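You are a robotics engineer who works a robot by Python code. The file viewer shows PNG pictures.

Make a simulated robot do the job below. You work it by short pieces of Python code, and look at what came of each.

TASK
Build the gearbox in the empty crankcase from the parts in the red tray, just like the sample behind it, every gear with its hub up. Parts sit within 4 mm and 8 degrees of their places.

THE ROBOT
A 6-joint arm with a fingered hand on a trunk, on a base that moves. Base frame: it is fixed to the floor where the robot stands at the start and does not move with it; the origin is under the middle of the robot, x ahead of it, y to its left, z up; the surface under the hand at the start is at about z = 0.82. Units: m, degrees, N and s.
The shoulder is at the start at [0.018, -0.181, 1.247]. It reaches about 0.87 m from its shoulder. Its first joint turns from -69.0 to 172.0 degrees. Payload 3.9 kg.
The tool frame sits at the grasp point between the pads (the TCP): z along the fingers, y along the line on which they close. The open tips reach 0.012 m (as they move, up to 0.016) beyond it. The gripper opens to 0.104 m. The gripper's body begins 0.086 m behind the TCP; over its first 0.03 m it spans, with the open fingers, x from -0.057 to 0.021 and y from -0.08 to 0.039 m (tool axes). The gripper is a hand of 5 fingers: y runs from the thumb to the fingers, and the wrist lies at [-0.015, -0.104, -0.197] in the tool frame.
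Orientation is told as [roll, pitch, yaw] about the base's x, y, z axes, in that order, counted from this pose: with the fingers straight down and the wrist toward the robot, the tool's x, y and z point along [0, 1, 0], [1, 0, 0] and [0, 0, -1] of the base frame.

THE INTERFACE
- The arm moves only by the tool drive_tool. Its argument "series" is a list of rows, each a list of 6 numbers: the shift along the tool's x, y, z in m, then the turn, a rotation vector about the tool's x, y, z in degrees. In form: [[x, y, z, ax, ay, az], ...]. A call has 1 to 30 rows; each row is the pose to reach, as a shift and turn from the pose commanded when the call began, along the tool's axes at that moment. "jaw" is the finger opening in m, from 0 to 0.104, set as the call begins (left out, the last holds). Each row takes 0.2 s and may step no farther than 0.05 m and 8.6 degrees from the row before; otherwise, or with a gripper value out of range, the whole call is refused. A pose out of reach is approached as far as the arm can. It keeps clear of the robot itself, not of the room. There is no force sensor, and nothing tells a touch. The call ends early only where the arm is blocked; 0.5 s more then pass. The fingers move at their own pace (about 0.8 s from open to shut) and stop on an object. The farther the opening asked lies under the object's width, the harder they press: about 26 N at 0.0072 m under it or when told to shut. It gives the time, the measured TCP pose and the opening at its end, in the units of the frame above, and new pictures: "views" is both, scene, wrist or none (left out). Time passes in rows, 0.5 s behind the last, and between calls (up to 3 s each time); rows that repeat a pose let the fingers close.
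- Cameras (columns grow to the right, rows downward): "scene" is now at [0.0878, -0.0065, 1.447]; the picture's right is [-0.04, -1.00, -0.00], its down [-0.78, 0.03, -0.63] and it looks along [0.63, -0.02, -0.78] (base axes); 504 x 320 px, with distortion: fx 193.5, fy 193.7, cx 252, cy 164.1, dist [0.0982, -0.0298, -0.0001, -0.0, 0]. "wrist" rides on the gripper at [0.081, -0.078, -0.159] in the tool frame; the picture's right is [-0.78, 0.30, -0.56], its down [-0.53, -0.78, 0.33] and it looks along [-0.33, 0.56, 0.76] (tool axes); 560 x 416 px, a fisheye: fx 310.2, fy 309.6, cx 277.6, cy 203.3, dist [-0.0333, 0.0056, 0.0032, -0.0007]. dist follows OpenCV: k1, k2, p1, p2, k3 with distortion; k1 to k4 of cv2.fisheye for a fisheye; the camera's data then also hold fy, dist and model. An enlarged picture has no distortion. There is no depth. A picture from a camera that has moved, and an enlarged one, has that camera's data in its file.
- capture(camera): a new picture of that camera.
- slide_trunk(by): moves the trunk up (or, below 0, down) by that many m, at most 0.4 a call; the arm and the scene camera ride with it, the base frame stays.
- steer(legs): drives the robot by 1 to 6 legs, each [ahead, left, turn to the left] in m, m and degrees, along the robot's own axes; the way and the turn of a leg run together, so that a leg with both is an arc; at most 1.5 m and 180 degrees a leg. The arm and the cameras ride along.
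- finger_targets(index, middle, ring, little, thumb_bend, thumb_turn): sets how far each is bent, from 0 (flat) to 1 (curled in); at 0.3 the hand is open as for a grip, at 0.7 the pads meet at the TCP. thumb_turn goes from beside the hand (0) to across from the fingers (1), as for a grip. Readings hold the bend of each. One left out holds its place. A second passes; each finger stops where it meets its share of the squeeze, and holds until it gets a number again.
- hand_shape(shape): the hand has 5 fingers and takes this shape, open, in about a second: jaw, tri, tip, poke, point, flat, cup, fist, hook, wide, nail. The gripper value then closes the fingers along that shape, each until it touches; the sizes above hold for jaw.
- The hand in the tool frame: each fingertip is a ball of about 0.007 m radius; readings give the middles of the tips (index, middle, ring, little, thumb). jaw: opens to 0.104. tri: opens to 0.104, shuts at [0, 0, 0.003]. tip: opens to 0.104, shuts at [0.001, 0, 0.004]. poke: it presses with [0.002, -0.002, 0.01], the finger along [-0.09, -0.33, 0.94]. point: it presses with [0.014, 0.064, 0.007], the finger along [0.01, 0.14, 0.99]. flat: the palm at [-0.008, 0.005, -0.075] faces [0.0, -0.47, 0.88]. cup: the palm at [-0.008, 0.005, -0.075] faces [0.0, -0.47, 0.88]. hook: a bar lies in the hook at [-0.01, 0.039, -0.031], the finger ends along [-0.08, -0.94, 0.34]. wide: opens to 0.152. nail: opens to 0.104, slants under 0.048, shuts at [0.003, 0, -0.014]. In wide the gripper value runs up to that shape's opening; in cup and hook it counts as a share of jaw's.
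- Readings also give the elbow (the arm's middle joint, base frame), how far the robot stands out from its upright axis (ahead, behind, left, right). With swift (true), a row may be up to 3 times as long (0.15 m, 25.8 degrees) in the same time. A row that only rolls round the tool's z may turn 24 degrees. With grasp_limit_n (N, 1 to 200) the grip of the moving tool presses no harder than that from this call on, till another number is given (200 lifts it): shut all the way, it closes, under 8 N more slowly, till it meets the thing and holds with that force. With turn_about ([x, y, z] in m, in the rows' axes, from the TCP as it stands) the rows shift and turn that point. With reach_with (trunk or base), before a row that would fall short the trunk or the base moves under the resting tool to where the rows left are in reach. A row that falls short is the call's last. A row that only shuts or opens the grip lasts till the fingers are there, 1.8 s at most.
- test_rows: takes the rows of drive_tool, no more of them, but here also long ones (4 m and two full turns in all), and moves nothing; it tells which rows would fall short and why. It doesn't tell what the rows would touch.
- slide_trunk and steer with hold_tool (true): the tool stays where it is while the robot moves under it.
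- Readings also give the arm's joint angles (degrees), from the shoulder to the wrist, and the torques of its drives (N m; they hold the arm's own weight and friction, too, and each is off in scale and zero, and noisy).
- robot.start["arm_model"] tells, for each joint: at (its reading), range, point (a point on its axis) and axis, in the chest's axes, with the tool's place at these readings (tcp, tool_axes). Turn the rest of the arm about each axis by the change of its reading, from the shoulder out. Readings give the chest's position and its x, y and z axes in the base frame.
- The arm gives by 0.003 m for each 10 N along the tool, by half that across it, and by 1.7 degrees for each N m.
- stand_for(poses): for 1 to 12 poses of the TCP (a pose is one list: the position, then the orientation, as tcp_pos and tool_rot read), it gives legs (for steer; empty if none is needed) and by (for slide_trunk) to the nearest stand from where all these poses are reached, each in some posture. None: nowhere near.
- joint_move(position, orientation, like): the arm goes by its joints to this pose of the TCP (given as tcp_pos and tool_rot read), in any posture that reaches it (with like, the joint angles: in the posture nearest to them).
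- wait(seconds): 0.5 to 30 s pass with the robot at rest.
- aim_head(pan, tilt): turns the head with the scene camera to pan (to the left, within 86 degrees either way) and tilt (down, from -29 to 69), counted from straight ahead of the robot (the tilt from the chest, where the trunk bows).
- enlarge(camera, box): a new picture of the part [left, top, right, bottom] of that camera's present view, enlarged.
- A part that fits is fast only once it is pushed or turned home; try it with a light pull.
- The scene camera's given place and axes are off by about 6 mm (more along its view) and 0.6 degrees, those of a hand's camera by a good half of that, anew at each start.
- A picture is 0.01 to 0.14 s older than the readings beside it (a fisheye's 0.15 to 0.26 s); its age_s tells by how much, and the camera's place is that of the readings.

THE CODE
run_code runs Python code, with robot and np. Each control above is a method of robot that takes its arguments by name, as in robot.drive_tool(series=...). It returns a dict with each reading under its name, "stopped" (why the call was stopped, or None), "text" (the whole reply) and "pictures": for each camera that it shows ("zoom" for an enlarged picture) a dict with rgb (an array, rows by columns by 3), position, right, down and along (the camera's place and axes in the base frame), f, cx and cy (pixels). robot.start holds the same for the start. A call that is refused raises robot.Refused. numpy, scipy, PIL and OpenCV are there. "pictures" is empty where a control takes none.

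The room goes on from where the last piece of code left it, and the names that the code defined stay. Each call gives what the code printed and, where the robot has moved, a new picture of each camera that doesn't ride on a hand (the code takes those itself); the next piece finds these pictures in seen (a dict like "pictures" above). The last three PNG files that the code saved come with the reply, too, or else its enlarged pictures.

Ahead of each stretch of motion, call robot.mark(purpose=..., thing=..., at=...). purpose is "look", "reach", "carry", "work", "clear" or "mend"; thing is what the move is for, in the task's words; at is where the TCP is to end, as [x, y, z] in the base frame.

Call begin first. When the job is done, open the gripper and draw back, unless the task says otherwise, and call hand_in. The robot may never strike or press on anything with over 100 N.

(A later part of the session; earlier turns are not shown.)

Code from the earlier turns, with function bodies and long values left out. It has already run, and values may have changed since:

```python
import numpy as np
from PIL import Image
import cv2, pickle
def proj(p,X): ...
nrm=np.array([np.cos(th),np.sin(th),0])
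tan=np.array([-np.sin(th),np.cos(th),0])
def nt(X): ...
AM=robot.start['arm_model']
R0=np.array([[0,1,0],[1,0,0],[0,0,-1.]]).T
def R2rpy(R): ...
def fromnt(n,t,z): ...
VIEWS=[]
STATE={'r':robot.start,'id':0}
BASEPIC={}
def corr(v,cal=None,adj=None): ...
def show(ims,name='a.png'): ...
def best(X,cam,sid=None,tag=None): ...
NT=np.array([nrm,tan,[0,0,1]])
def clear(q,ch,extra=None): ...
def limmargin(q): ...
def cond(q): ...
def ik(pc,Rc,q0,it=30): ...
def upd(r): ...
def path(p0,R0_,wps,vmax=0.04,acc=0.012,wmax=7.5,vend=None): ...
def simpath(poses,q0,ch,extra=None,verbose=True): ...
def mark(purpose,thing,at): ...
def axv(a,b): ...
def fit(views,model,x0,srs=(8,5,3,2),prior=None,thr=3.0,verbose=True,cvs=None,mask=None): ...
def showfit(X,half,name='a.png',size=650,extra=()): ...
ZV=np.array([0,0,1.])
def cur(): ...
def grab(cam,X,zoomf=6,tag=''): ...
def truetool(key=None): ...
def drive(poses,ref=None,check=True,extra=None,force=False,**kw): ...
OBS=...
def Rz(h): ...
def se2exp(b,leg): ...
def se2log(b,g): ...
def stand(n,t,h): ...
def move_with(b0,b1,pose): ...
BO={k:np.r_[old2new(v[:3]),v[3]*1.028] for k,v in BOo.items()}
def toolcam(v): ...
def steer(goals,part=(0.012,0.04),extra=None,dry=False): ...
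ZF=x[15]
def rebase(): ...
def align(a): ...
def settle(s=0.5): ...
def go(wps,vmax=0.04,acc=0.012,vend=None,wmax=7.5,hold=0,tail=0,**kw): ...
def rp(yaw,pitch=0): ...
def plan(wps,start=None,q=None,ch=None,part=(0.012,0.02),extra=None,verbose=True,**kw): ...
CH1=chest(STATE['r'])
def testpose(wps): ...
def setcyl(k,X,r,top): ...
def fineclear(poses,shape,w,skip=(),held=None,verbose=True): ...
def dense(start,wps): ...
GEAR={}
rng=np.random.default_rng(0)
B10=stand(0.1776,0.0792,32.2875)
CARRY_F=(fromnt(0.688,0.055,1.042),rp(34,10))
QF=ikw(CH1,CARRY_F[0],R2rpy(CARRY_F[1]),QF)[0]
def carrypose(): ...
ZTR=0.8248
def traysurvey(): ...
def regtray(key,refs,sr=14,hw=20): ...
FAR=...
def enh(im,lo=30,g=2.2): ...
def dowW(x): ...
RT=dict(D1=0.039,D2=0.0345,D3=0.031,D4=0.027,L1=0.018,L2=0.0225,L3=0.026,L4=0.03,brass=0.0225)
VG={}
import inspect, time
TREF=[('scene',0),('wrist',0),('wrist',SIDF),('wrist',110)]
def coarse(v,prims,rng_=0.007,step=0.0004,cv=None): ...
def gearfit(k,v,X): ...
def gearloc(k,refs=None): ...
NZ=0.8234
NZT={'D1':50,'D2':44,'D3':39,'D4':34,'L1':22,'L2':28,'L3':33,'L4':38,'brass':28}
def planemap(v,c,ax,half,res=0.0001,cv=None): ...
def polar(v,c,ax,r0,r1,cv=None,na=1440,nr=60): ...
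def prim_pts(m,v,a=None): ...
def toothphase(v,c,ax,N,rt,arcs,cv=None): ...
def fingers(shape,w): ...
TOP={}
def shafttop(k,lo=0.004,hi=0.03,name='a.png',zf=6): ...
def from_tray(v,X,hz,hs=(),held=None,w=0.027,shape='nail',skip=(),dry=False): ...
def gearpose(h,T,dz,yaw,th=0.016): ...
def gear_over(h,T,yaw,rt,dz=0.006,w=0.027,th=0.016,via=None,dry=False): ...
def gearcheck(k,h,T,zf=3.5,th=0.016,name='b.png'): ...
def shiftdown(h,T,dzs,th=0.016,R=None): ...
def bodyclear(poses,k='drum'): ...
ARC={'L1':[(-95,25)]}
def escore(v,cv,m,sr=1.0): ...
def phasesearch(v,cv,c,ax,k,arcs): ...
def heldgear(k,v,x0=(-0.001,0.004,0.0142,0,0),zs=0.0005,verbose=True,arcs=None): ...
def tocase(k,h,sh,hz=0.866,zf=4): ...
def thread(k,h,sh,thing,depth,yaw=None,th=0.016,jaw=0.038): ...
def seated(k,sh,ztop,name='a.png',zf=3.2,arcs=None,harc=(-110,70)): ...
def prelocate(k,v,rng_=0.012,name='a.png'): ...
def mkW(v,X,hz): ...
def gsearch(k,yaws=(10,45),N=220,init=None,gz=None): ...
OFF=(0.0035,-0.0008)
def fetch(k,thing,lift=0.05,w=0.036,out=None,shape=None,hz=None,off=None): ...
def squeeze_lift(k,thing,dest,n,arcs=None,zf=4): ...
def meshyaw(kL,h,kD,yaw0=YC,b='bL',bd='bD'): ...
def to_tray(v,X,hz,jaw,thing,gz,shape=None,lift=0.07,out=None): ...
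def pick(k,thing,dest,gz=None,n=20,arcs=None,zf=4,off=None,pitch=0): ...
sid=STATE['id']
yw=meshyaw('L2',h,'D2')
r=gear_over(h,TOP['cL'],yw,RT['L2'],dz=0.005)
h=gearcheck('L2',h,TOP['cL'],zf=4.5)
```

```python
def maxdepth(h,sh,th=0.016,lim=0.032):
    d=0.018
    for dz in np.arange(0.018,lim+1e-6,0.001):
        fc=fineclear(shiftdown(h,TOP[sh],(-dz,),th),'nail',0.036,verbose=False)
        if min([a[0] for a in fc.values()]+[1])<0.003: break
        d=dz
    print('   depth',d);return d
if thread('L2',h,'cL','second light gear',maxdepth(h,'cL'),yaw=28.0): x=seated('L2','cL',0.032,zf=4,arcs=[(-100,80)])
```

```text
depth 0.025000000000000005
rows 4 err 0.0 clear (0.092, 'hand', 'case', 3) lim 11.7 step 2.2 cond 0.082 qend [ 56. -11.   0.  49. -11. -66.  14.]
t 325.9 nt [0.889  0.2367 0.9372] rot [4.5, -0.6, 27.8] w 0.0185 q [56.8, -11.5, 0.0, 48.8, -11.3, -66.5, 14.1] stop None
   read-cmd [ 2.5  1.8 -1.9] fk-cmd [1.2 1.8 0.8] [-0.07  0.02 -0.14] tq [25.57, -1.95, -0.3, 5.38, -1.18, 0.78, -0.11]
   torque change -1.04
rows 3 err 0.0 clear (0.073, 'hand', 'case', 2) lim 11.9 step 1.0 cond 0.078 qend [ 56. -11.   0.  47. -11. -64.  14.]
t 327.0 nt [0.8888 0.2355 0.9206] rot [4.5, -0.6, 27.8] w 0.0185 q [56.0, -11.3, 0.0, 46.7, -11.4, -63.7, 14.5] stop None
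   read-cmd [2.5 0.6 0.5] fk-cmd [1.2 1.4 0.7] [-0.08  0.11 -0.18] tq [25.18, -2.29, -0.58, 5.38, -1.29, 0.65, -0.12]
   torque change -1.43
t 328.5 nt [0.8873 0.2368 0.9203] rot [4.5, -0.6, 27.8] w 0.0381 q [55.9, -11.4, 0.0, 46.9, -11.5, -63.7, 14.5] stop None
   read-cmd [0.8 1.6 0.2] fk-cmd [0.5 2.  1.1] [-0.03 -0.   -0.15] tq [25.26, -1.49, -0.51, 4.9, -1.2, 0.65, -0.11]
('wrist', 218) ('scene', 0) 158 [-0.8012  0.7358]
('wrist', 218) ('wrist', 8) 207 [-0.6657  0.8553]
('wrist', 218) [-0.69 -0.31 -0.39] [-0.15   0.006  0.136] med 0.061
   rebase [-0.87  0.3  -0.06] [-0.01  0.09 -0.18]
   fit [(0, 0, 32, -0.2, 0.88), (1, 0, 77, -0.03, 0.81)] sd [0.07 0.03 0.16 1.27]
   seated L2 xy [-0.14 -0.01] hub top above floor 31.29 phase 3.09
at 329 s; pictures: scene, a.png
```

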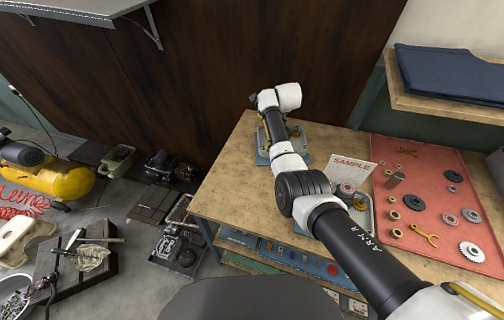

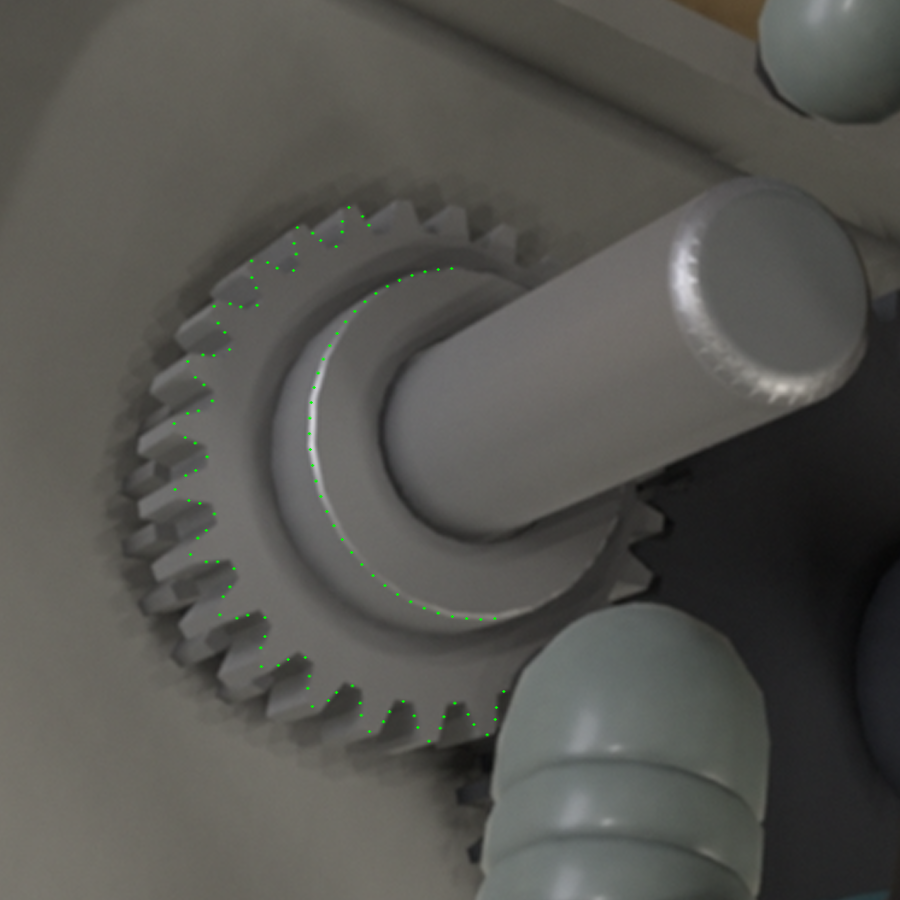

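```python
setcyl('pL2',BO['bL'],0.021,ZF+0.024)
ims=[]
for v in (FAR['fork2'],FAR['fork2b']):
    ims.append(enh(planemap(v,fromnt(1.003,-0.315,0.8305),ZV,0.05,res=0.000125),10,1.6))
show(ims,'a.png');print(FAR['fork2']['position'],FAR['fork2b']['position'])
show([cv2.resize(FAR['fork2']['rgb'],None,fx=1.6,fy=1.6,interpolation=cv2.INTER_CUBIC)],'b.png')
```

```text
[ 0.9453 -0.1264  1.027 ] [ 0.8946 -0.0842  0.9996]
at 329 s; pictures: a.png, b.png
```

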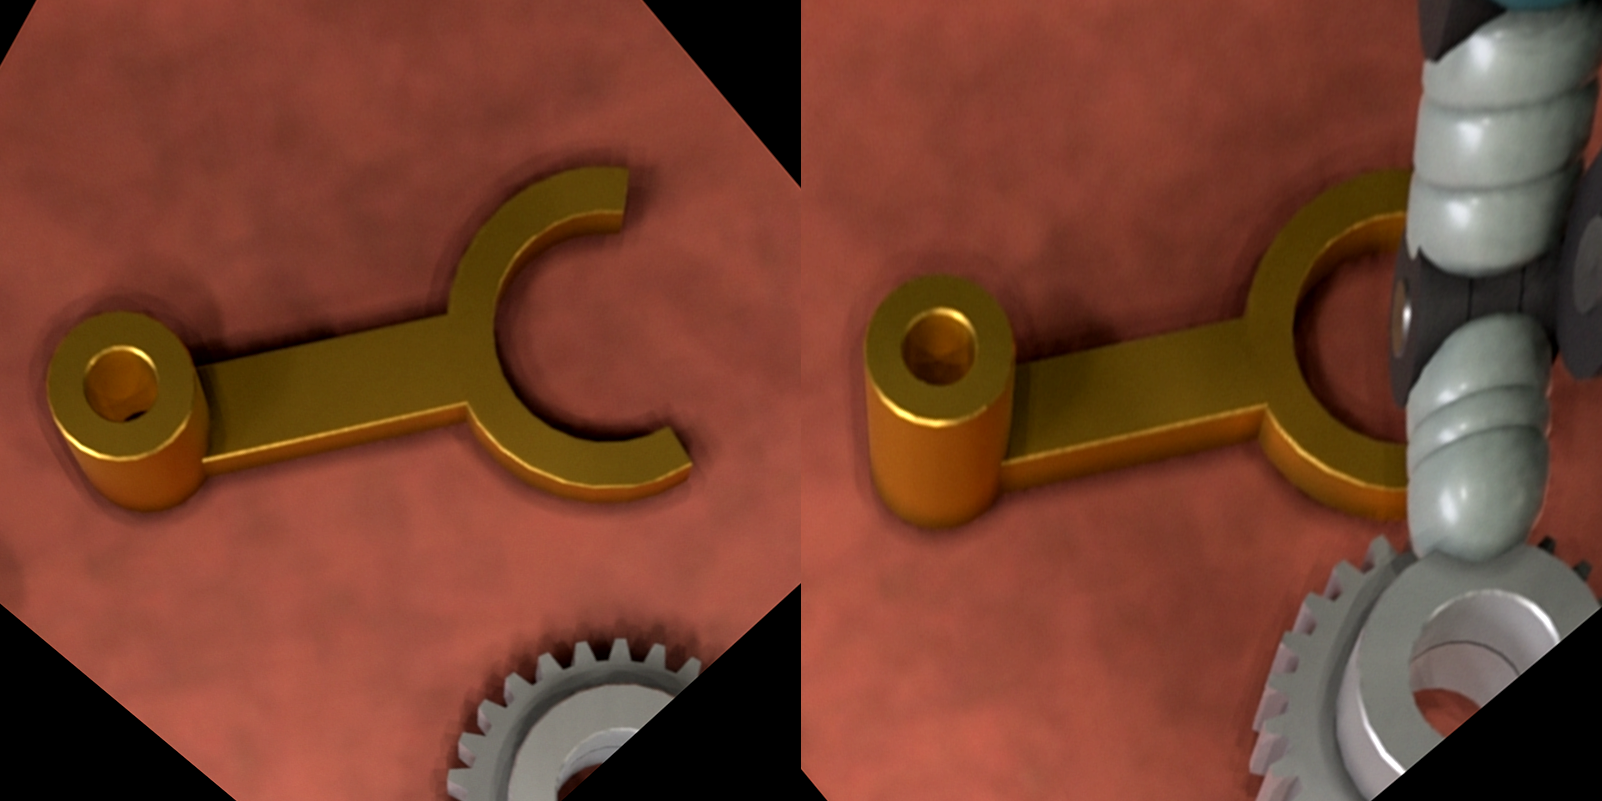

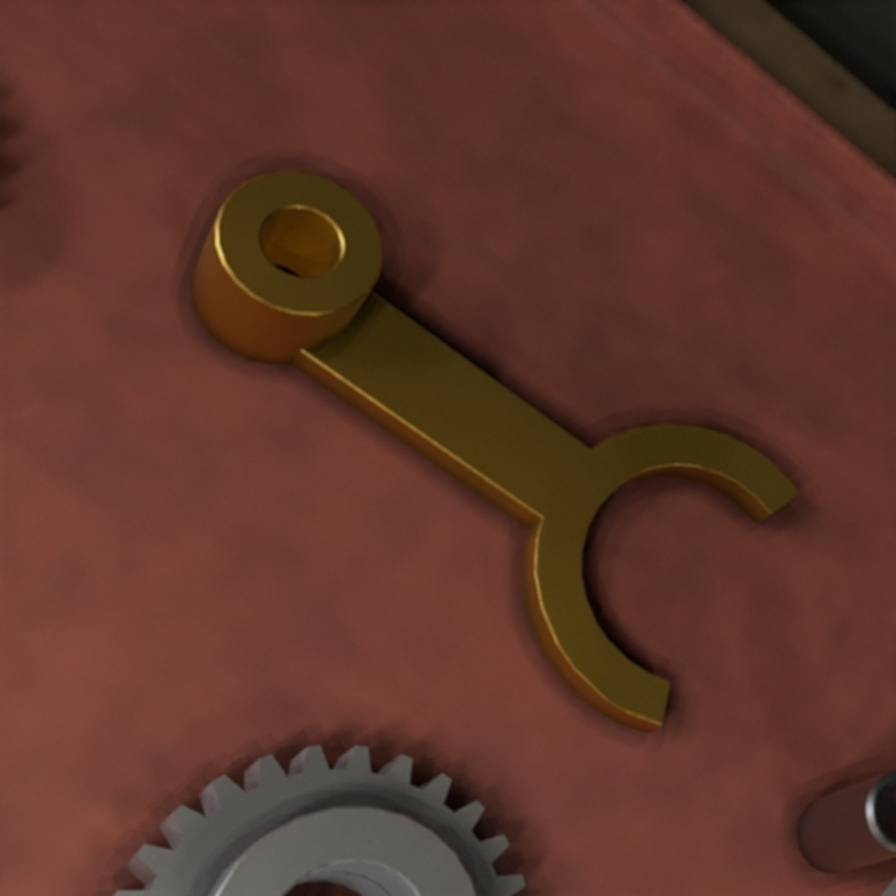

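```python
_prim1=prim_pts if '_prim1' not in globals() else _prim1
def prim_pts(m,v,a=None):
    if m[0]!='q': return _prim1(m,v,a)
    _,X,X2,C_,vis,pol=m
    if a is None:
        a=np.arange(len(X))
        if vis is not None: a=a[vis(v,X)]
        if len(a)==0: return None
    return a,X[a],X2[a],C_[a]
FS=dict(L=0.060,ri=0.0145,ro=0.020,hw=0.0058,th=0.006,rb=0.009,hb=0.016,rh=0.0044)
def forkR(x): return align(axv(x[4],x[5])).T@Rz(np.degrees(x[3]))
def forkmodel(x,S=None,vis=None,boss=((100,260),),bore=True):
    S=S or FS;R=forkR(x);B=x[:3];W=lambda P_:P_@R.T+B
    def arc(cx,r_,z,a0,a1,n):
        a=np.radians(np.linspace(a0,a1,n));f=lambda a,r_:np.c_[cx+r_*np.cos(a),r_*np.sin(a),np.full(len(a),z)]
        return ('q',W(f(a,r_)),W(f(a+0.01,r_)),W(f(a,r_-0.002)),vis,0)
    def line(y,z):
        s=np.linspace(0.011,0.038,22);f=lambda s,y:np.c_[s,np.full(len(s),y),np.full(len(s),z)]
        return ('q',W(f(s,y)),W(f(s+1e-4,y)),W(f(s,0)),vis,0)
    ax=R[:,2];m=[arc(S['L'],S['ri'],S['th'],75,285,50),arc(S['L'],S['ro'],S['th'],75,158,24),arc(S['L'],S['ro'],S['th'],202,285,24),line(S['hw'],S['th']),line(-S['hw'],S['th'])]
    if boss: m+=[('c',B+ax*S['hb'],S['rb'],ax,list(boss),0)]
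    if bore: m+=[('c',B+ax*S['hb'],S['rh'],ax,None,0)]
    return m
vs=[FAR['fork2'],FAR['fork2b']]
def vis2(v,X): return np.ones(len(X),bool) if v['vid']==FAR['fork2']['vid'] else (X@tan>-0.338)
ks=list(FS);B0=fromnt(1.0045,-0.283,ZTR)
def mdl(y): return forkmodel(np.r_[y[:2],ZTR,y[2],0,0],dict(zip(ks,y[3:])),vis2,boss=((-180,175),))+[('c',np.r_[y[:2],ZTR],y[3+ks.index('rb')],ZV,[(-70,30)],0)]
y0=np.r_[B0[:2],np.radians(-79),[FS[k] for k in ks]];y0[:2]+=coarse(vs[0],mdl(y0),0.005)[:2]
y=fit(vs,mdl,y0,srs=(8,5,3,2),thr=1.2,prior=lambda y:(y[3:]-y0[3:])/0.001)
print(nt(np.r_[y[:2],0]),np.degrees(y[2]),dict(zip(ks,(y[3:]*1000).round(2))));showfit(np.r_[y[:2],0.83]+Rz(np.degrees(y[2]))@[0.03,0,0],0.045,size=800)
print(np.linalg.norm(BO['bD'][:2]-BO['bR'][:2]),np.linalg.norm(BO['bL'][:2]-BO['bR'][:2]))
```

```text
fit [(0, 0, 50, 0.11, 0.86), (0, 1, 34, -0.53, 0.76), (1, 0, 24, -0.27, 0.92), (1, 1, 16, -0.37, 0.75), (2, 0, 24, 0.86, 0.17), (2, 1, 16, 0.21, 0.94), (3, 0, 22, -0.31, 1.0), (3, 1, 22, 0.12, 1.0), (4, 0, 22, 0.2, 0.77), (4, 1, 21, 0.07, 1.0), (5, 0, 70, 0.07, 0.87), (5, 1, 69, 0.01, 0.87), (6, 0, 67, -0.08, 0.82), (6, 1, 66, 0.05, 0.76), (7, 0, 21, -1.31, 0.1), (7, 1, 19, -0.57, 0.53)] sd [0.02 0.01 0.57 0.04 0.04 0.03 0.02 0.04 0.01 0.04 0.01]
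[ 1.0064 -0.2824  0.    ] -78.13746732043306 {'L': np.float64(59.89), 'ri': np.float64(14.34), 'ro': np.float64(20.02), 'hw': np.float64(5.61), 'th': np.float64(5.27), 'rb': np.float64(8.61), 'hb': np.float64(16.0), 'rh': np.float64(4.56)}
0.06002332785446158 0.060170459204094515
at 329 s; pictures: a.png
```

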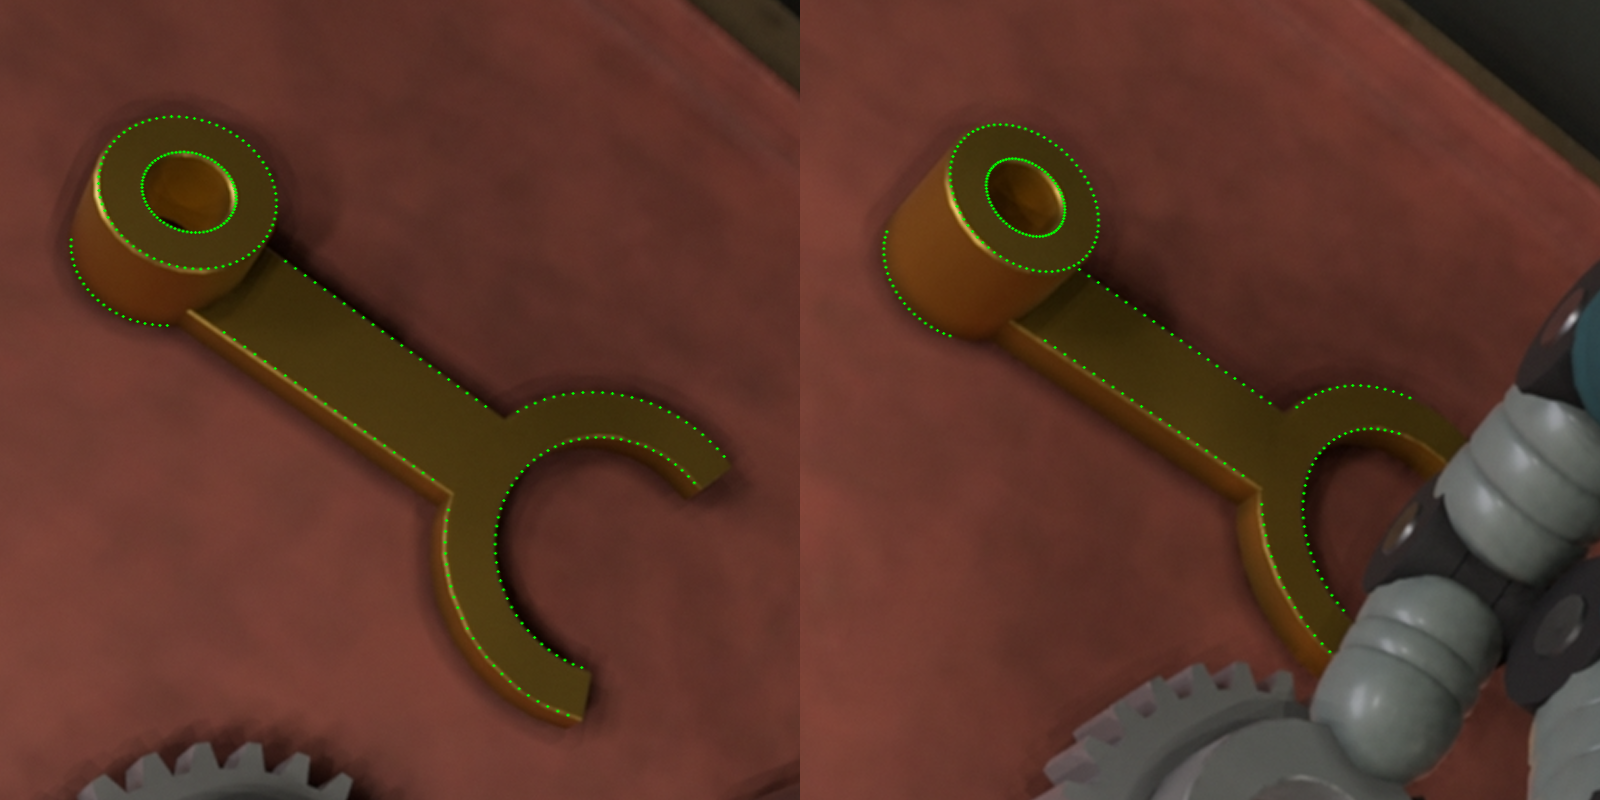

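```python
FS.update(dict(zip(ks,y[3:])));FS['L']=0.060;FORK={'fork2':np.r_[y[:2],ZTR,y[2],0,0]}
print([(j['range']) for j in AM['joints']] if 'joints' in AM else AM)
B0=fromnt(0.657,-0.284,ZTR);cv_=[(v['vid'],v['sid'],v['tag'],int(v['f']),round(float(np.linalg.norm(v['position']-B0)),3)) for v in VIEWS if v['cam']=='wrist' and all(20<u[0]<v['rgb'].shape[1]-20 and 20<u[1]<v['rgb'].shape[0]-20 for u in proj(corr(v),np.array([B0,B0+Rz(-97)@[0.075,0,0]])))];print(cv_)
def yawscan(P_,yaws,stands,off=(0,0,0),by=0):
    out={}
    for yw in yaws:
        bs=(-9,)
        for st in stands:
            ch=move_with(B10,stand(*st),CH1);c,C=ch;c=c+[0,0,by];R=rp(yw);p=np.array(P_)-R@np.array(off)
            rel=yw-st[2]
            q,e=ik(C.T@(p-c),C.T@R,(45,10,0,60,np.clip(rel,-60,60)*0.8,-65,-np.clip(rel,-70,70)),it=25)
            if e>1e-4: continue
            cl=clear(q,(c,C));m=min(cl[0]/0.02,(limmargin(q)-2)/8,(cond(q)-0.02)/0.035,(q[3]-12)/15,(q[1]+19)/4,1.5)
            if m>bs[0]: bs=(round(float(m),2),st,q.round(0).astype(int).tolist(),cl)
        out[yw]=bs;print(yw,bs)
    return out
t0=time.time()
sts=[(0.18,t_,h_) for t_ in(-0.4,-0.3,-0.2,-0.1,0.0) for h_ in(0,15,30,45,60)]
o=yawscan(np.r_[FORK['fork2'][:2],0.841],(-80,-65,-50,-35,-20,0),sts);print(time.time()-t0)
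sts=[(n_,t_,h_) for n_ in(0.18,0.12) for t_ in(-0.2,-0.1,0.0,0.1,0.2) for h_ in(30,45,60,75,90)]
o=yawscan(BO['bR'][:3]+[0,0,0.04],(45,60,75,90,105,120,135,150),sts);print(time.time()-t0)
```

```text
{'at': [39.5, 19.9, 0.0, 115.14, -158.16, 114.26, -170.94], 'range': [[-66.0, 170.0], [-23.0, 147.0], [0.0, 0.0], [2.0, 144.0], [-164.0, 164.0], [-115.0, 115.0], [-172.0, 172.0]], 'point': [[0.0383, -0.1085, 0.0013], [0.0383, -0.1782, 0.0015], [0.0978, -0.2122, -0.0704], [0.2596, -0.2914, -0.2191], [0.3286, -0.2864, -0.1448], [0.4124, -0.1952, 0.0311], [0.4469, -0.1954, -0.0117]], 'axis': [[-0.0001, -1.0, 0.0025], [-0.7708, -0.0015, -0.6371], [0.0, 0.0, 0.0], [-0.2169, -0.9396, 0.2646], [0.4433, 0.1467, 0.8843], [-0.1222, 0.9872, -0.1025], [0.6274, -0.0032, -0.7787]], 'slides': [False, False, False, False, False, False, False], 'tcp': [0.5232, -0.181, -0.1627], 'tool_axes': [[0.0004, 1.0, -0.0038], [0.9995, -0.0003, 0.0324], [0.0324, -0.0038, -0.9995]]}
[(71, 1, 'table', 603, 0.427), (86, 3, 'table', 635, 0.346), (95, 3, 'hand', 1141, 0.346), (97, 4, 'table', 648, 0.295), (102, 5, 'table', 648, 0.295), (108, 7, 'hand', 1101, 0.433)]
-80 (-9,)
-65 (-9,)
-50 (-9,)
-35 (0.26, (0.18, -0.1, 60), [42, 42, 0, 29, -4, -63, 70], (0.043, 'hand', 'wall'))
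-20 (0.78, (0.18, -0.1, 60), [31, 46, 0, 43, 9, -61, 58], (0.038, 'hand', 'wall'))
0 (1.16, (0.18, -0.2, 60), [33, 41, 0, 49, 10, -58, 42], (0.033, 'hand', 'wall'))
0.8602519035339355
45 (1.5, (0.18, -0.2, 75), [47, 16, 0, 58, -2, -69, 22], (0.035, 'fore', 'stack'))
60 (1.5, (0.18, -0.2, 75), [47, 19, 0, 59, 11, -68, 5], (0.034, 'elbow', 'stack'))
75 (1.5, (0.18, -0.2, 75), [49, 22, 0, 57, 24, -69, -13], (0.036, 'fore', 'card'))
90 (1.5, (0.18, -0.1, 60), [52, 15, 0, 56, 32, -77, -38], (0.036, 'fore', 'card'))
105 (1.5, (0.18, 0.1, 45), [50, 18, 0, 61, 47, -94, -62], (0.043, 'fore', 'card'))
120 (1.2, (0.18, 0.0, 75), [26, 54, 0, 73, 81, -83, -57], (0.024, 'fore', 'card'))
135 (1.0, (0.18, 0.2, 60), [34, 51, 0, 64, 81, -105, -86], (0.039, 'fore', 'card'))
150 (0.74, (0.18, 0.1, 75), [26, 60, 0, 62, 91, -103, -92], (0.047, 'fore', 'card'))
2.6831412315368652
at 329 s; pictures: none, as the robot has not moved
```

```python
ims=[]
for v in (VIEWS[198],):
    tc=toolcam(v)
    for phi in(-50,-65,-80):
        im=cv2.resize(v['rgb'],None,fx=1.1,fy=1.1,interpolation=cv2.INTER_CUBIC)
        for m in forkmodel(np.r_[0.001,-0.001,-0.016,np.radians(phi),0,0]):
            for q in (proj(tc,prim_pts(m,tc)[1])+0.5)*1.1: cv2.circle(im,(int(q[0]),int(q[1])),1,(0,255,0),-1)
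        ims.append(im)
show(ims,'a.png')
b=BASEPIC[('wrist',35)];tc=toolcam(b);im=cv2.resize(b['rgb'],None,fx=2.5,fy=2.5,interpolation=cv2.INTER_CUBIC)
for phi,col in((-65,(0,255,0)),(0,(255,255,0))):
    for m in forkmodel(np.r_[0.001,-0.001,-0.016,np.radians(phi),0,0]):
        for q in (proj(tc,prim_pts(m,tc)[1])+0.5)*2.5: cv2.circle(im,(int(q[0]),int(q[1])),1,col,-1)
show([im],'b.png')
sts=[(n_,t_,h_) for n_ in(0.18,0.1,0.02) for t_ in(-0.3,-0.2,-0.1,0.0,0.1) for h_ in(-30,-15,0,15,30,45)]
o=yawscan(fromnt(0.657,-0.284,0.841),(-110,-97,-80,-65,-50,-35),sts)
```

```text
-110 (-0.01, (0.1, -0.2, 15), [61, -19, 0, 16, -32, -107, 143], (0.01, 'fe', 'card'))
-97 (0.79, (0.02, -0.1, 30), [54, 5, 0, 31, -28, -103, 121], (0.016, 'fe', 'stack'))
-80 (0.75, (0.02, -0.2, 30), [52, -5, 0, 34, -37, -100, 113], (0.015, 'fe', 'stack'))
-65 (0.9, (0.02, -0.3, 45), [43, 1, 0, 52, -35, -104, 104], (0.018, 'fe', 'stack'))
-50 (1.35, (0.02, 0.0, 45), [6, 43, 0, 88, 6, -94, 92], (0.027, 'fe', 'stack'))
-35 (1.5, (0.18, -0.1, 30), [3, 2, 0, 111, -31, -95, 58], (0.035, 'fe', 'stack'))
at 329 s; pictures: a.png, b.png
```

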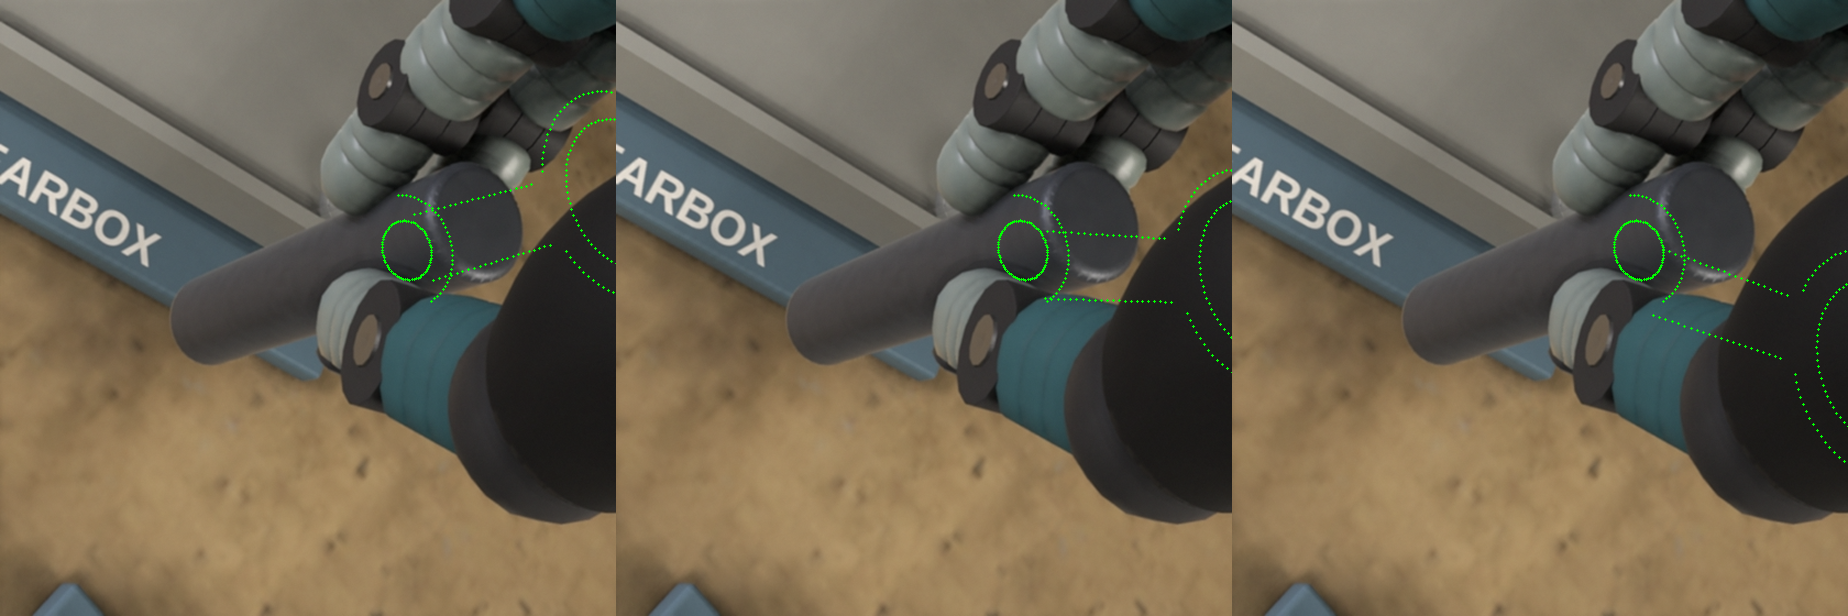

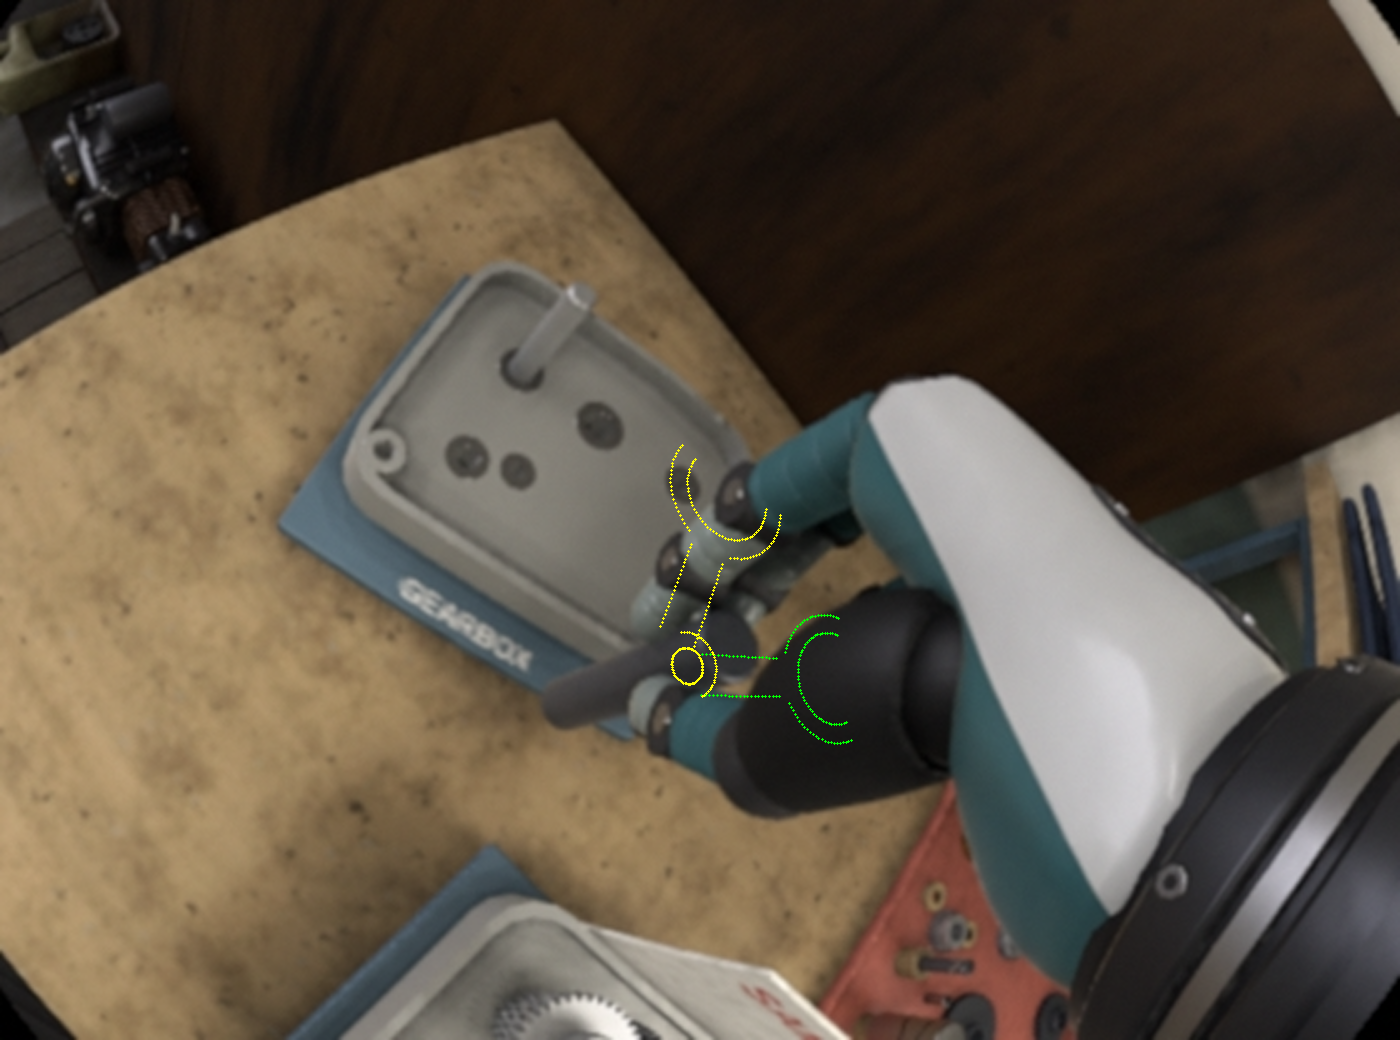

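```python
v=VIEWS[108];B0=fromnt(0.657,-0.284,ZTR)
def mdl(y): return forkmodel(np.r_[y[:2],ZTR,y[2],0,0],dict(zip(ks,y[3:])),None,boss=((-180,175),))
bs=None
for v in (VIEWS[95],best(B0+[0,-0.03,0],'wrist',sid=31),best(B0+[0,-0.03,0],'scene',sid=0)):
    y0=np.r_[B0[:2],np.radians(-97),[FS[k] for k in ks]];y0[:2]+=coarse(v,mdl(y0),0.008,0.0005)[:2]
    y=fit([v],mdl,y0,srs=(8,5,3,2),thr=1.2,prior=lambda y:(y[3:]-y0[3:])/0.0005,verbose=False)
    print(v['vid'],nt(np.r_[y[:2],0]),np.degrees(y[2]).round(2),dict(zip(ks,(y[3:]*1000).round(1).tolist())))
    if v['vid']==95: showfit(np.r_[y[:2],0.83]+Rz(np.degrees(y[2]))@[0.03,0,0],0.05,size=700);FORK['fork1']=np.r_[y[:2],ZTR,y[2],0,0]
def heldclear(poses,held,skip=('table','case')):
    held=np.array(held);bs=(9,None,0)
    for i,(p_,R_) in enumerate(poses):
        X=(held[:,:3]@R_.T+p_)@NT.T
        for k,b in OBS.items():
            if k in skip: continue
            d=np.maximum(np.maximum(np.array(b[0::2])-X,X-np.array(b[1::2])),0);d=np.hypot(np.maximum(np.hypot(d[:,0],d[:,1])-held[:,3],0),d[:,2]).min()
            if d<bs[0]: bs=(round(float(d),3),k,i)
    return bs
def forkheld(phi):
    u=np.array([np.sin(np.radians(phi)),np.cos(np.radians(phi))]);return [[*(u*s),0.017,r_] for s,r_ in((0,0.009),(0.02,0.007),(0.035,0.007),(0.057,0.019))]
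def mkF(v,X,hz):
    W=[(fromnt(v['n0'],v['t0'],v['z0']),rp(v['y0'],v['p0']),0.07),(fromnt(v['n1'],v['t1'],v['z1']),rp(v['y1'],v['p1']),0.06)]
    if nt(X)[0]>0.8: W+=[(fromnt(v['n2'],v['t2'],v['z2']),rp(v['y2']),0.05)]
    return W+[(np.r_[X[:2],0.884],rp(v['yaw']),0.015),(np.r_[X[:2],hz],rp(v['yaw']))]
def evalF(v,X,hz,gz,held,skip=()):
    ST=stand(v['n'],v['t'],v['h']);st=move_with(B10,ST,CARRY_F);ch=move_with(B10,ST,CH1)
    W=mkF(v,X,hz);ps=path(*st,W[:-1]+[(*W[-1],0.005),(np.r_[X[:2],gz],rp(v['yaw']))],vmax=0.03,acc=0.03)
    s=simpath(ps,QF,ch,verbose=False)
    if s['err']>1e-3: return -3-s['err'],s
    pd=path(*st,W[:-1],vmax=0.012,acc=0.012,wmax=3.5)
    fc=fineclear(pd,'tri',0.032,skip,held,verbose=False);f=min([a[0] for a in fc.values()]+[0.015]);hc=heldclear(pd,held)
    arc=[se2exp(B10,np.array(se2log(B10,ST))*a) for a in(0.3,0.5,0.7)]
    sc_=min(clear(QF,move_with(B10,b,CH1))[0] for b in arc);nmax=max(b[:2]@nrm[:2] for b in arc)
    ms=[min(s['clear'][0],sc_)/0.02,(s['lim']-2)/4.2,(s['cond']-0.015)/0.035,(s['q'][3]-12)/15,(s['Q'][:,1].min()+19)/4,f/0.014,hc[0]/0.018,1+(0.185-nmax)/0.01,(30-s['step'])/12]
    m=min(ms+[1.0]);dq=np.abs(np.diff(s['Q'],axis=0)).sum()
    travel=np.hypot(v['t']-0.08,v['n']-0.178)+abs(v['h']-32.3)*0.004+len(ps)*0.03*0.7+dq*0.0005
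    s.update(fine=fc,hc=hc,ms=np.round(ms,2));return m+0.1*np.minimum(ms,1).mean()-0.2*travel,s
def optim(f,v,lo,hi,N=400,sc0=0.2):
    v={k:float(np.clip(a,lo[k],hi[k])) for k,a in v.items()};fv,s=f(v)
    for i in range(N):
        sc=sc0*(1-i/N)+0.015
        v2={k:float(np.clip(a+(rng.random()<0.3)*rng.normal()*sc*(hi[k]-lo[k]),lo[k],hi[k])) for k,a in v.items()}
        f2,s2=f(v2)
        if f2>fv: v,fv,s=v2,f2,s2
    print({k:round(a,3) for k,a in v.items()},'\n  score',round(fv,2),s.get('ms'),s['clear'],'held',s.get('hc'),'q',s['q'].round(0),'fine',s.get('fine'),'rows',len(s['Q']),'step',round(s['step'],1));return v
LOF=dict(n=0.02,t=-0.4,h=10,yaw=-28,n0=0.55,t0=-0.35,z0=0.98,y0=-30,p0=0,n1=0.62,t1=-0.45,z1=0.9,y1=-50,p1=0,n2=0.78,t2=-0.45,z2=0.875,y2=-30)
HIF=dict(n=0.18,t=0.05,h=68,yaw=-21,n0=0.73,t0=0.0,z0=1.08,y0=60,p0=12,n1=0.76,t1=-0.2,z1=1.0,y1=55,p1=10,n2=0.9,t2=-0.2,z2=0.89,y2=40)
X=FORK['fork2'][:3];t0=time.time()
VF2=optim(lambda v:evalF(v,X,0.866,0.841,forkheld(-56)),dict(n=0.18,t=-0.22,h=60,yaw=-21,n0=0.66,t0=-0.17,z0=1.04,y0=35,p0=8,n1=0.70,t1=-0.27,z1=0.95,y1=15,p1=2,n2=0.81,t2=-0.30,z2=0.885,y2=0),LOF,HIF,N=600);print(time.time()-t0)
```

```text
95 [ 0.6588 -0.2812  0.    ] -99.39 {'L': 60.0, 'ri': 14.3, 'ro': 19.9, 'hw': 5.7, 'th': 5.0, 'rb': 8.6, 'hb': 16.3, 'rh': 4.4}
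188 [ 0.659  -0.2812  0.    ] -99.67 {'L': 59.9, 'ri': 14.3, 'ro': 20.1, 'hw': 5.8, 'th': 5.2, 'rb': 4.3, 'hb': 16.0, 'rh': 4.0}
36 [ 0.658  -0.2812  0.    ] -99.42 {'L': 60.1, 'ri': 14.2, 'ro': 20.4, 'hw': 6.0, 'th': 5.2, 'rb': 9.0, 'hb': 16.1, 'rh': 4.1}
{'n': 0.18, 't': -0.232, 'h': 58.713, 'yaw': -21.645, 'n0': 0.664, 't0': -0.129, 'z0': 1.038, 'y0': 26.629, 'p0': 9.836, 'n1': 0.711, 't1': -0.242, 'z1': 0.92, 'y1': -9.325, 'p1': 8.533, 'n2': 0.78, 't2': -0.287, 'z2': 0.88, 'y2': -20.34} 
  score 0.37 [0.5  0.97 0.54 1.05 3.19 1.01 1.   3.09 1.26] (0.01, 'wr', 'shelf', 18) held (0.018, 'card', 7) q [ 50.  31.   0.  28. -13. -61.  64.] fine {'drum': (0.0141, 'thumb', 34)} rows 22 step 14.9
37.5290801525116
at 329 s; pictures: a.png
```

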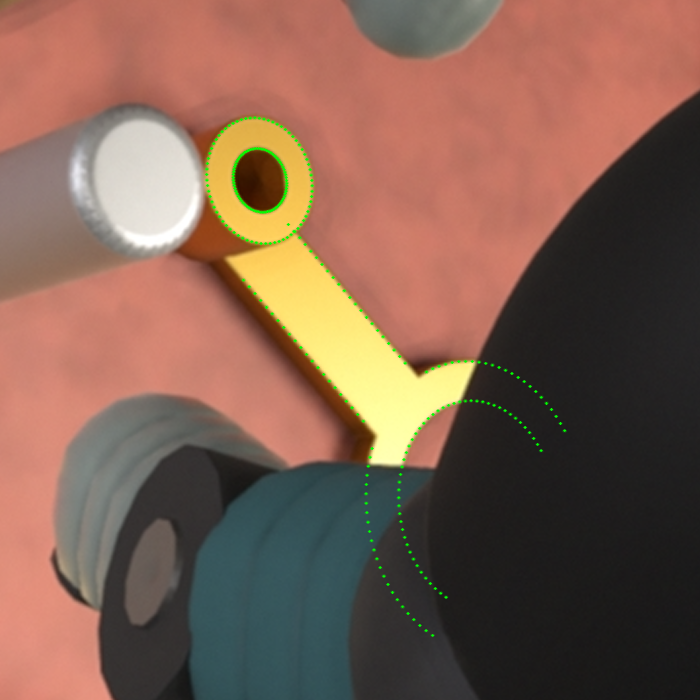

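```python
def mkF(v,X,hz):
    W=[(fromnt(v['n0'],v['t0'],v['z0']),rp(v['y0'],v['p0']),0.07),(fromnt(v['n1'],v['t1'],v['z1']),rp(v['y1'],v['p1']),0.06)]
    if nt(X)[0]>0.8: W+=[(fromnt(v['n2'],v['t2'],v['z2']),rp(v['y2']),0.05)]
    return W+[(np.r_[X[:2],0.873],rp(v['yaw']),0.012),(np.r_[X[:2],hz],rp(v['yaw']))]
LOF['z2']=0.871
VF2=optim(lambda v:evalF(v,X,0.860,0.841,forkheld(-56)),dict(VF2,h=64,t=-0.22,z2=0.873),LOF,HIF,N=700,sc0=0.12)
```

```text
{'n': 0.18, 't': -0.209, 'h': 59.543, 'yaw': -21.0, 'n0': 0.684, 't0': -0.138, 'z0': 1.037, 'y0': 14.516, 'p0': 11.93, 'n1': 0.695, 't1': -0.2, 'z1': 0.937, 'y1': -4.134, 'p1': 8.974, 'n2': 0.783, 't2': -0.291, 'z2': 0.879, 'y2': -24.677} 
  score 0.67 [0.8  1.04 0.8  1.5  3.32 1.   1.   3.02 1.19] (0.016, 'wr', 'shelf', 16) held (0.018, 'card', 9) q [ 44.  34.   0.  35.  -8. -63.  62.] fine {'drum': (0.014, 'index', 28)} rows 23 step 15.7
at 329 s; pictures: none, as the robot has not moved
```

```python
OFT=(-0.001,0.001)
def fetchfork(k,v,thing,out=None,hz=0.860):
    X=FORK[k][:3]-rp(v['yaw'])@np.array([OFT[0],OFT[1],0]);p,R=cur();out=out or [(p+[0,0,0.05],R,0.03)];W=out+[carrypose()]
    fineclear(dense(cur(),W),STATE['r']['shape'],STATE['r']['grip_width']);tp=testpose(W);assert tp[0]=='OK',tp
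    r=go(W,acc=0.01);assert not r['stopped']
    mark('reach',thing,np.r_[X[:2],0.841])
    r=steer([stand(v['n'],v['t'],v['h'])]);assert not r['stopped']
    upd(robot.hand_shape(shape='tri'));W=mkF(v,X,hz)
    s=plan(W);assert s['clear'][0]>0.008
    r=go(W,vend=0.008,jaw=0.032);assert not r['stopped'];settle()
def handmask(v,shape,w):
    """points that the fingers and the thumb's ball don't hide"""
    tc=toolcam(v);cam=R0.T@tc['position'];S,N=fingers(shape,w);S=np.vstack([S,[[0,-0.034,-0.06,0.0195],[-0.003,-0.02,-0.078,0.021]]]);return cam,S
def visfn(v,shape,w,world=True,m=0.0012):
    cam,S=handmask(v,shape,w);p_,R_=truetool(('wrist',v['sid'])) if world else (np.zeros(3),R0)
    def vis(cv,X):
        Xt=(X-p_)@R_;d=Xt-cam;L_=np.linalg.norm(d,axis=1);d=d/L_[:,None];t_=np.clip((S[None,:,:3]-cam)[0]@d.T,0,L_[None,:]).T
        dist=np.linalg.norm(cam+d[:,None,:]*t_[...,None]-S[None,:,:3],axis=2);return (dist>S[None,:,3]+m).all(1)
    return vis
def forkloc(k):
    sid=STATE['id'];traysurvey();regtray(('wrist',sid),TREF);rebase();x0=FORK[k]
    v=grab('wrist',x0[:3]+Rz(np.degrees(x0[3]))@[0.028,0,0.008],3.8,'pick');vis=visfn(v,'tri',STATE['r']['grip_width'])
    mdl=lambda y:forkmodel(np.r_[y[:2],ZTR,y[2],0,0],vis=vis,boss=((-180,175),))
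    y=fit([v],mdl,x0[[0,1,3]],srs=(6,4,3,2),thr=1.0);x=np.r_[y[:2],ZTR,y[2],0,0];print(k,'moved',((x-x0)[:2]*1000).round(2),np.degrees(x[3]).round(2))
    showfit(x[:3]+Rz(np.degrees(x[3]))@[0.03,0,0.008],0.05,size=900);FORK[k]=x;return x
fetchfork('fork2',VF2,'lower shift fork')
x=forkloc('fork2')
```

```text
fine {'cL': (0.0059, 'middle', 0), 'cD': (0.0127, 'ring', 0)}
rows 11 err 0.0 clear (0.072, 'fore', 'stack', 5) lim 6.3 step 15.1 cond 0.069 qend [  26.   -6.    0.  132.   -5. -109.   -5.]
t 331.6 nt [0.6911 0.0557 1.0416] rot [0.2, -10.0, 34.1] w 0.0381 q [26.3, -6.4, 0.0, 131.4, -4.8, -108.7, -5.1] stop None
   read-cmd [ 2.2 -2.3 -0.4] fk-cmd [ 2.8 -0.5  1. ] [ 0.14 -0.06  0.04] tq [15.79, -0.27, -0.66, 2.4, -0.32, 0.7, -0.07]
legs [[-0.166, -0.24, 27.171]] clear (0.076, 'elbow', 'sample') part (0.026, 'card') nmax 0.18 tcp end [0.6448 0.0051 1.044 ]
t 334.6 nt [ 0.6471 -0.0028  1.042 ] rot [0.0, -10.0, 60.5] w 0.0381 q [26.3, -6.3, 0.0, 131.3, -4.7, -108.7, -5.0] stop None
   base 0.1768 -0.2099 58.80955629768019 miss [-3.  -1.3 -0.7] read-cmd [ 3.3 -0.4  0. ] fk-cmd [2.9 1.  1.3] [  0.     -10.      60.5199]
rows 21 err 0.0 clear (0.016, 'wr', 'shelf', 15) part (0.015, 'card', 23) lim 6.8 step 14.8 cond 0.045 q [ 46.  34.   0.  36.  -8. -65.  61.]
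rows 22 err 0.0 clear (0.016, 'wr', 'shelf', 15) lim 6.8 step 12.9 cond 0.045 qend [ 46.  34.   0.  36.  -8. -65.  61.]
t 340.8 nt [ 1.0081 -0.2834  0.8561] rot [0.2, 0.3, -21.1] w 0.0305 q [45.6, 34.2, 0.0, 37.3, -7.8, -66.2, 61.1] stop None
   read-cmd [ 2.4 -2.  -3.9] fk-cmd [ 2.1 -2.5 -0.8] [ 0.15  0.07 -0.14] tq [19.79, 7.03, -0.31, 4.27, -1.71, 0.34, -0.12]
('scene', 0) 116 [-3.9698 -1.7356]
('wrist', 0) 107 [-3.8293 -2.1728]
('wrist', 89) 145 [-3.2078 -1.9538]
('wrist', 110) 64 [-2.712  -1.5125]
('wrist', 223) [-2.95 -0.6   1.34] [-0.05   0.004  0.029] med 0.161
   rebase [ 0.93  1.88 -2.49] [ 0.01  0.03 -0.05]
   fit [(0, 0, 21, 0.15, 0.52), (1, 0, 24, 0.13, 0.83), (3, 0, 19, -0.61, 0.84), (4, 0, 14, 0.21, 1.0), (5, 0, 68, -0.24, 0.87), (6, 0, 68, 0.16, 0.71)] sd [0.02 0.02 0.6 ]
fork2 moved [ 0.02 -0.02] -77.79
at 341 s; pictures: scene, a.png
```

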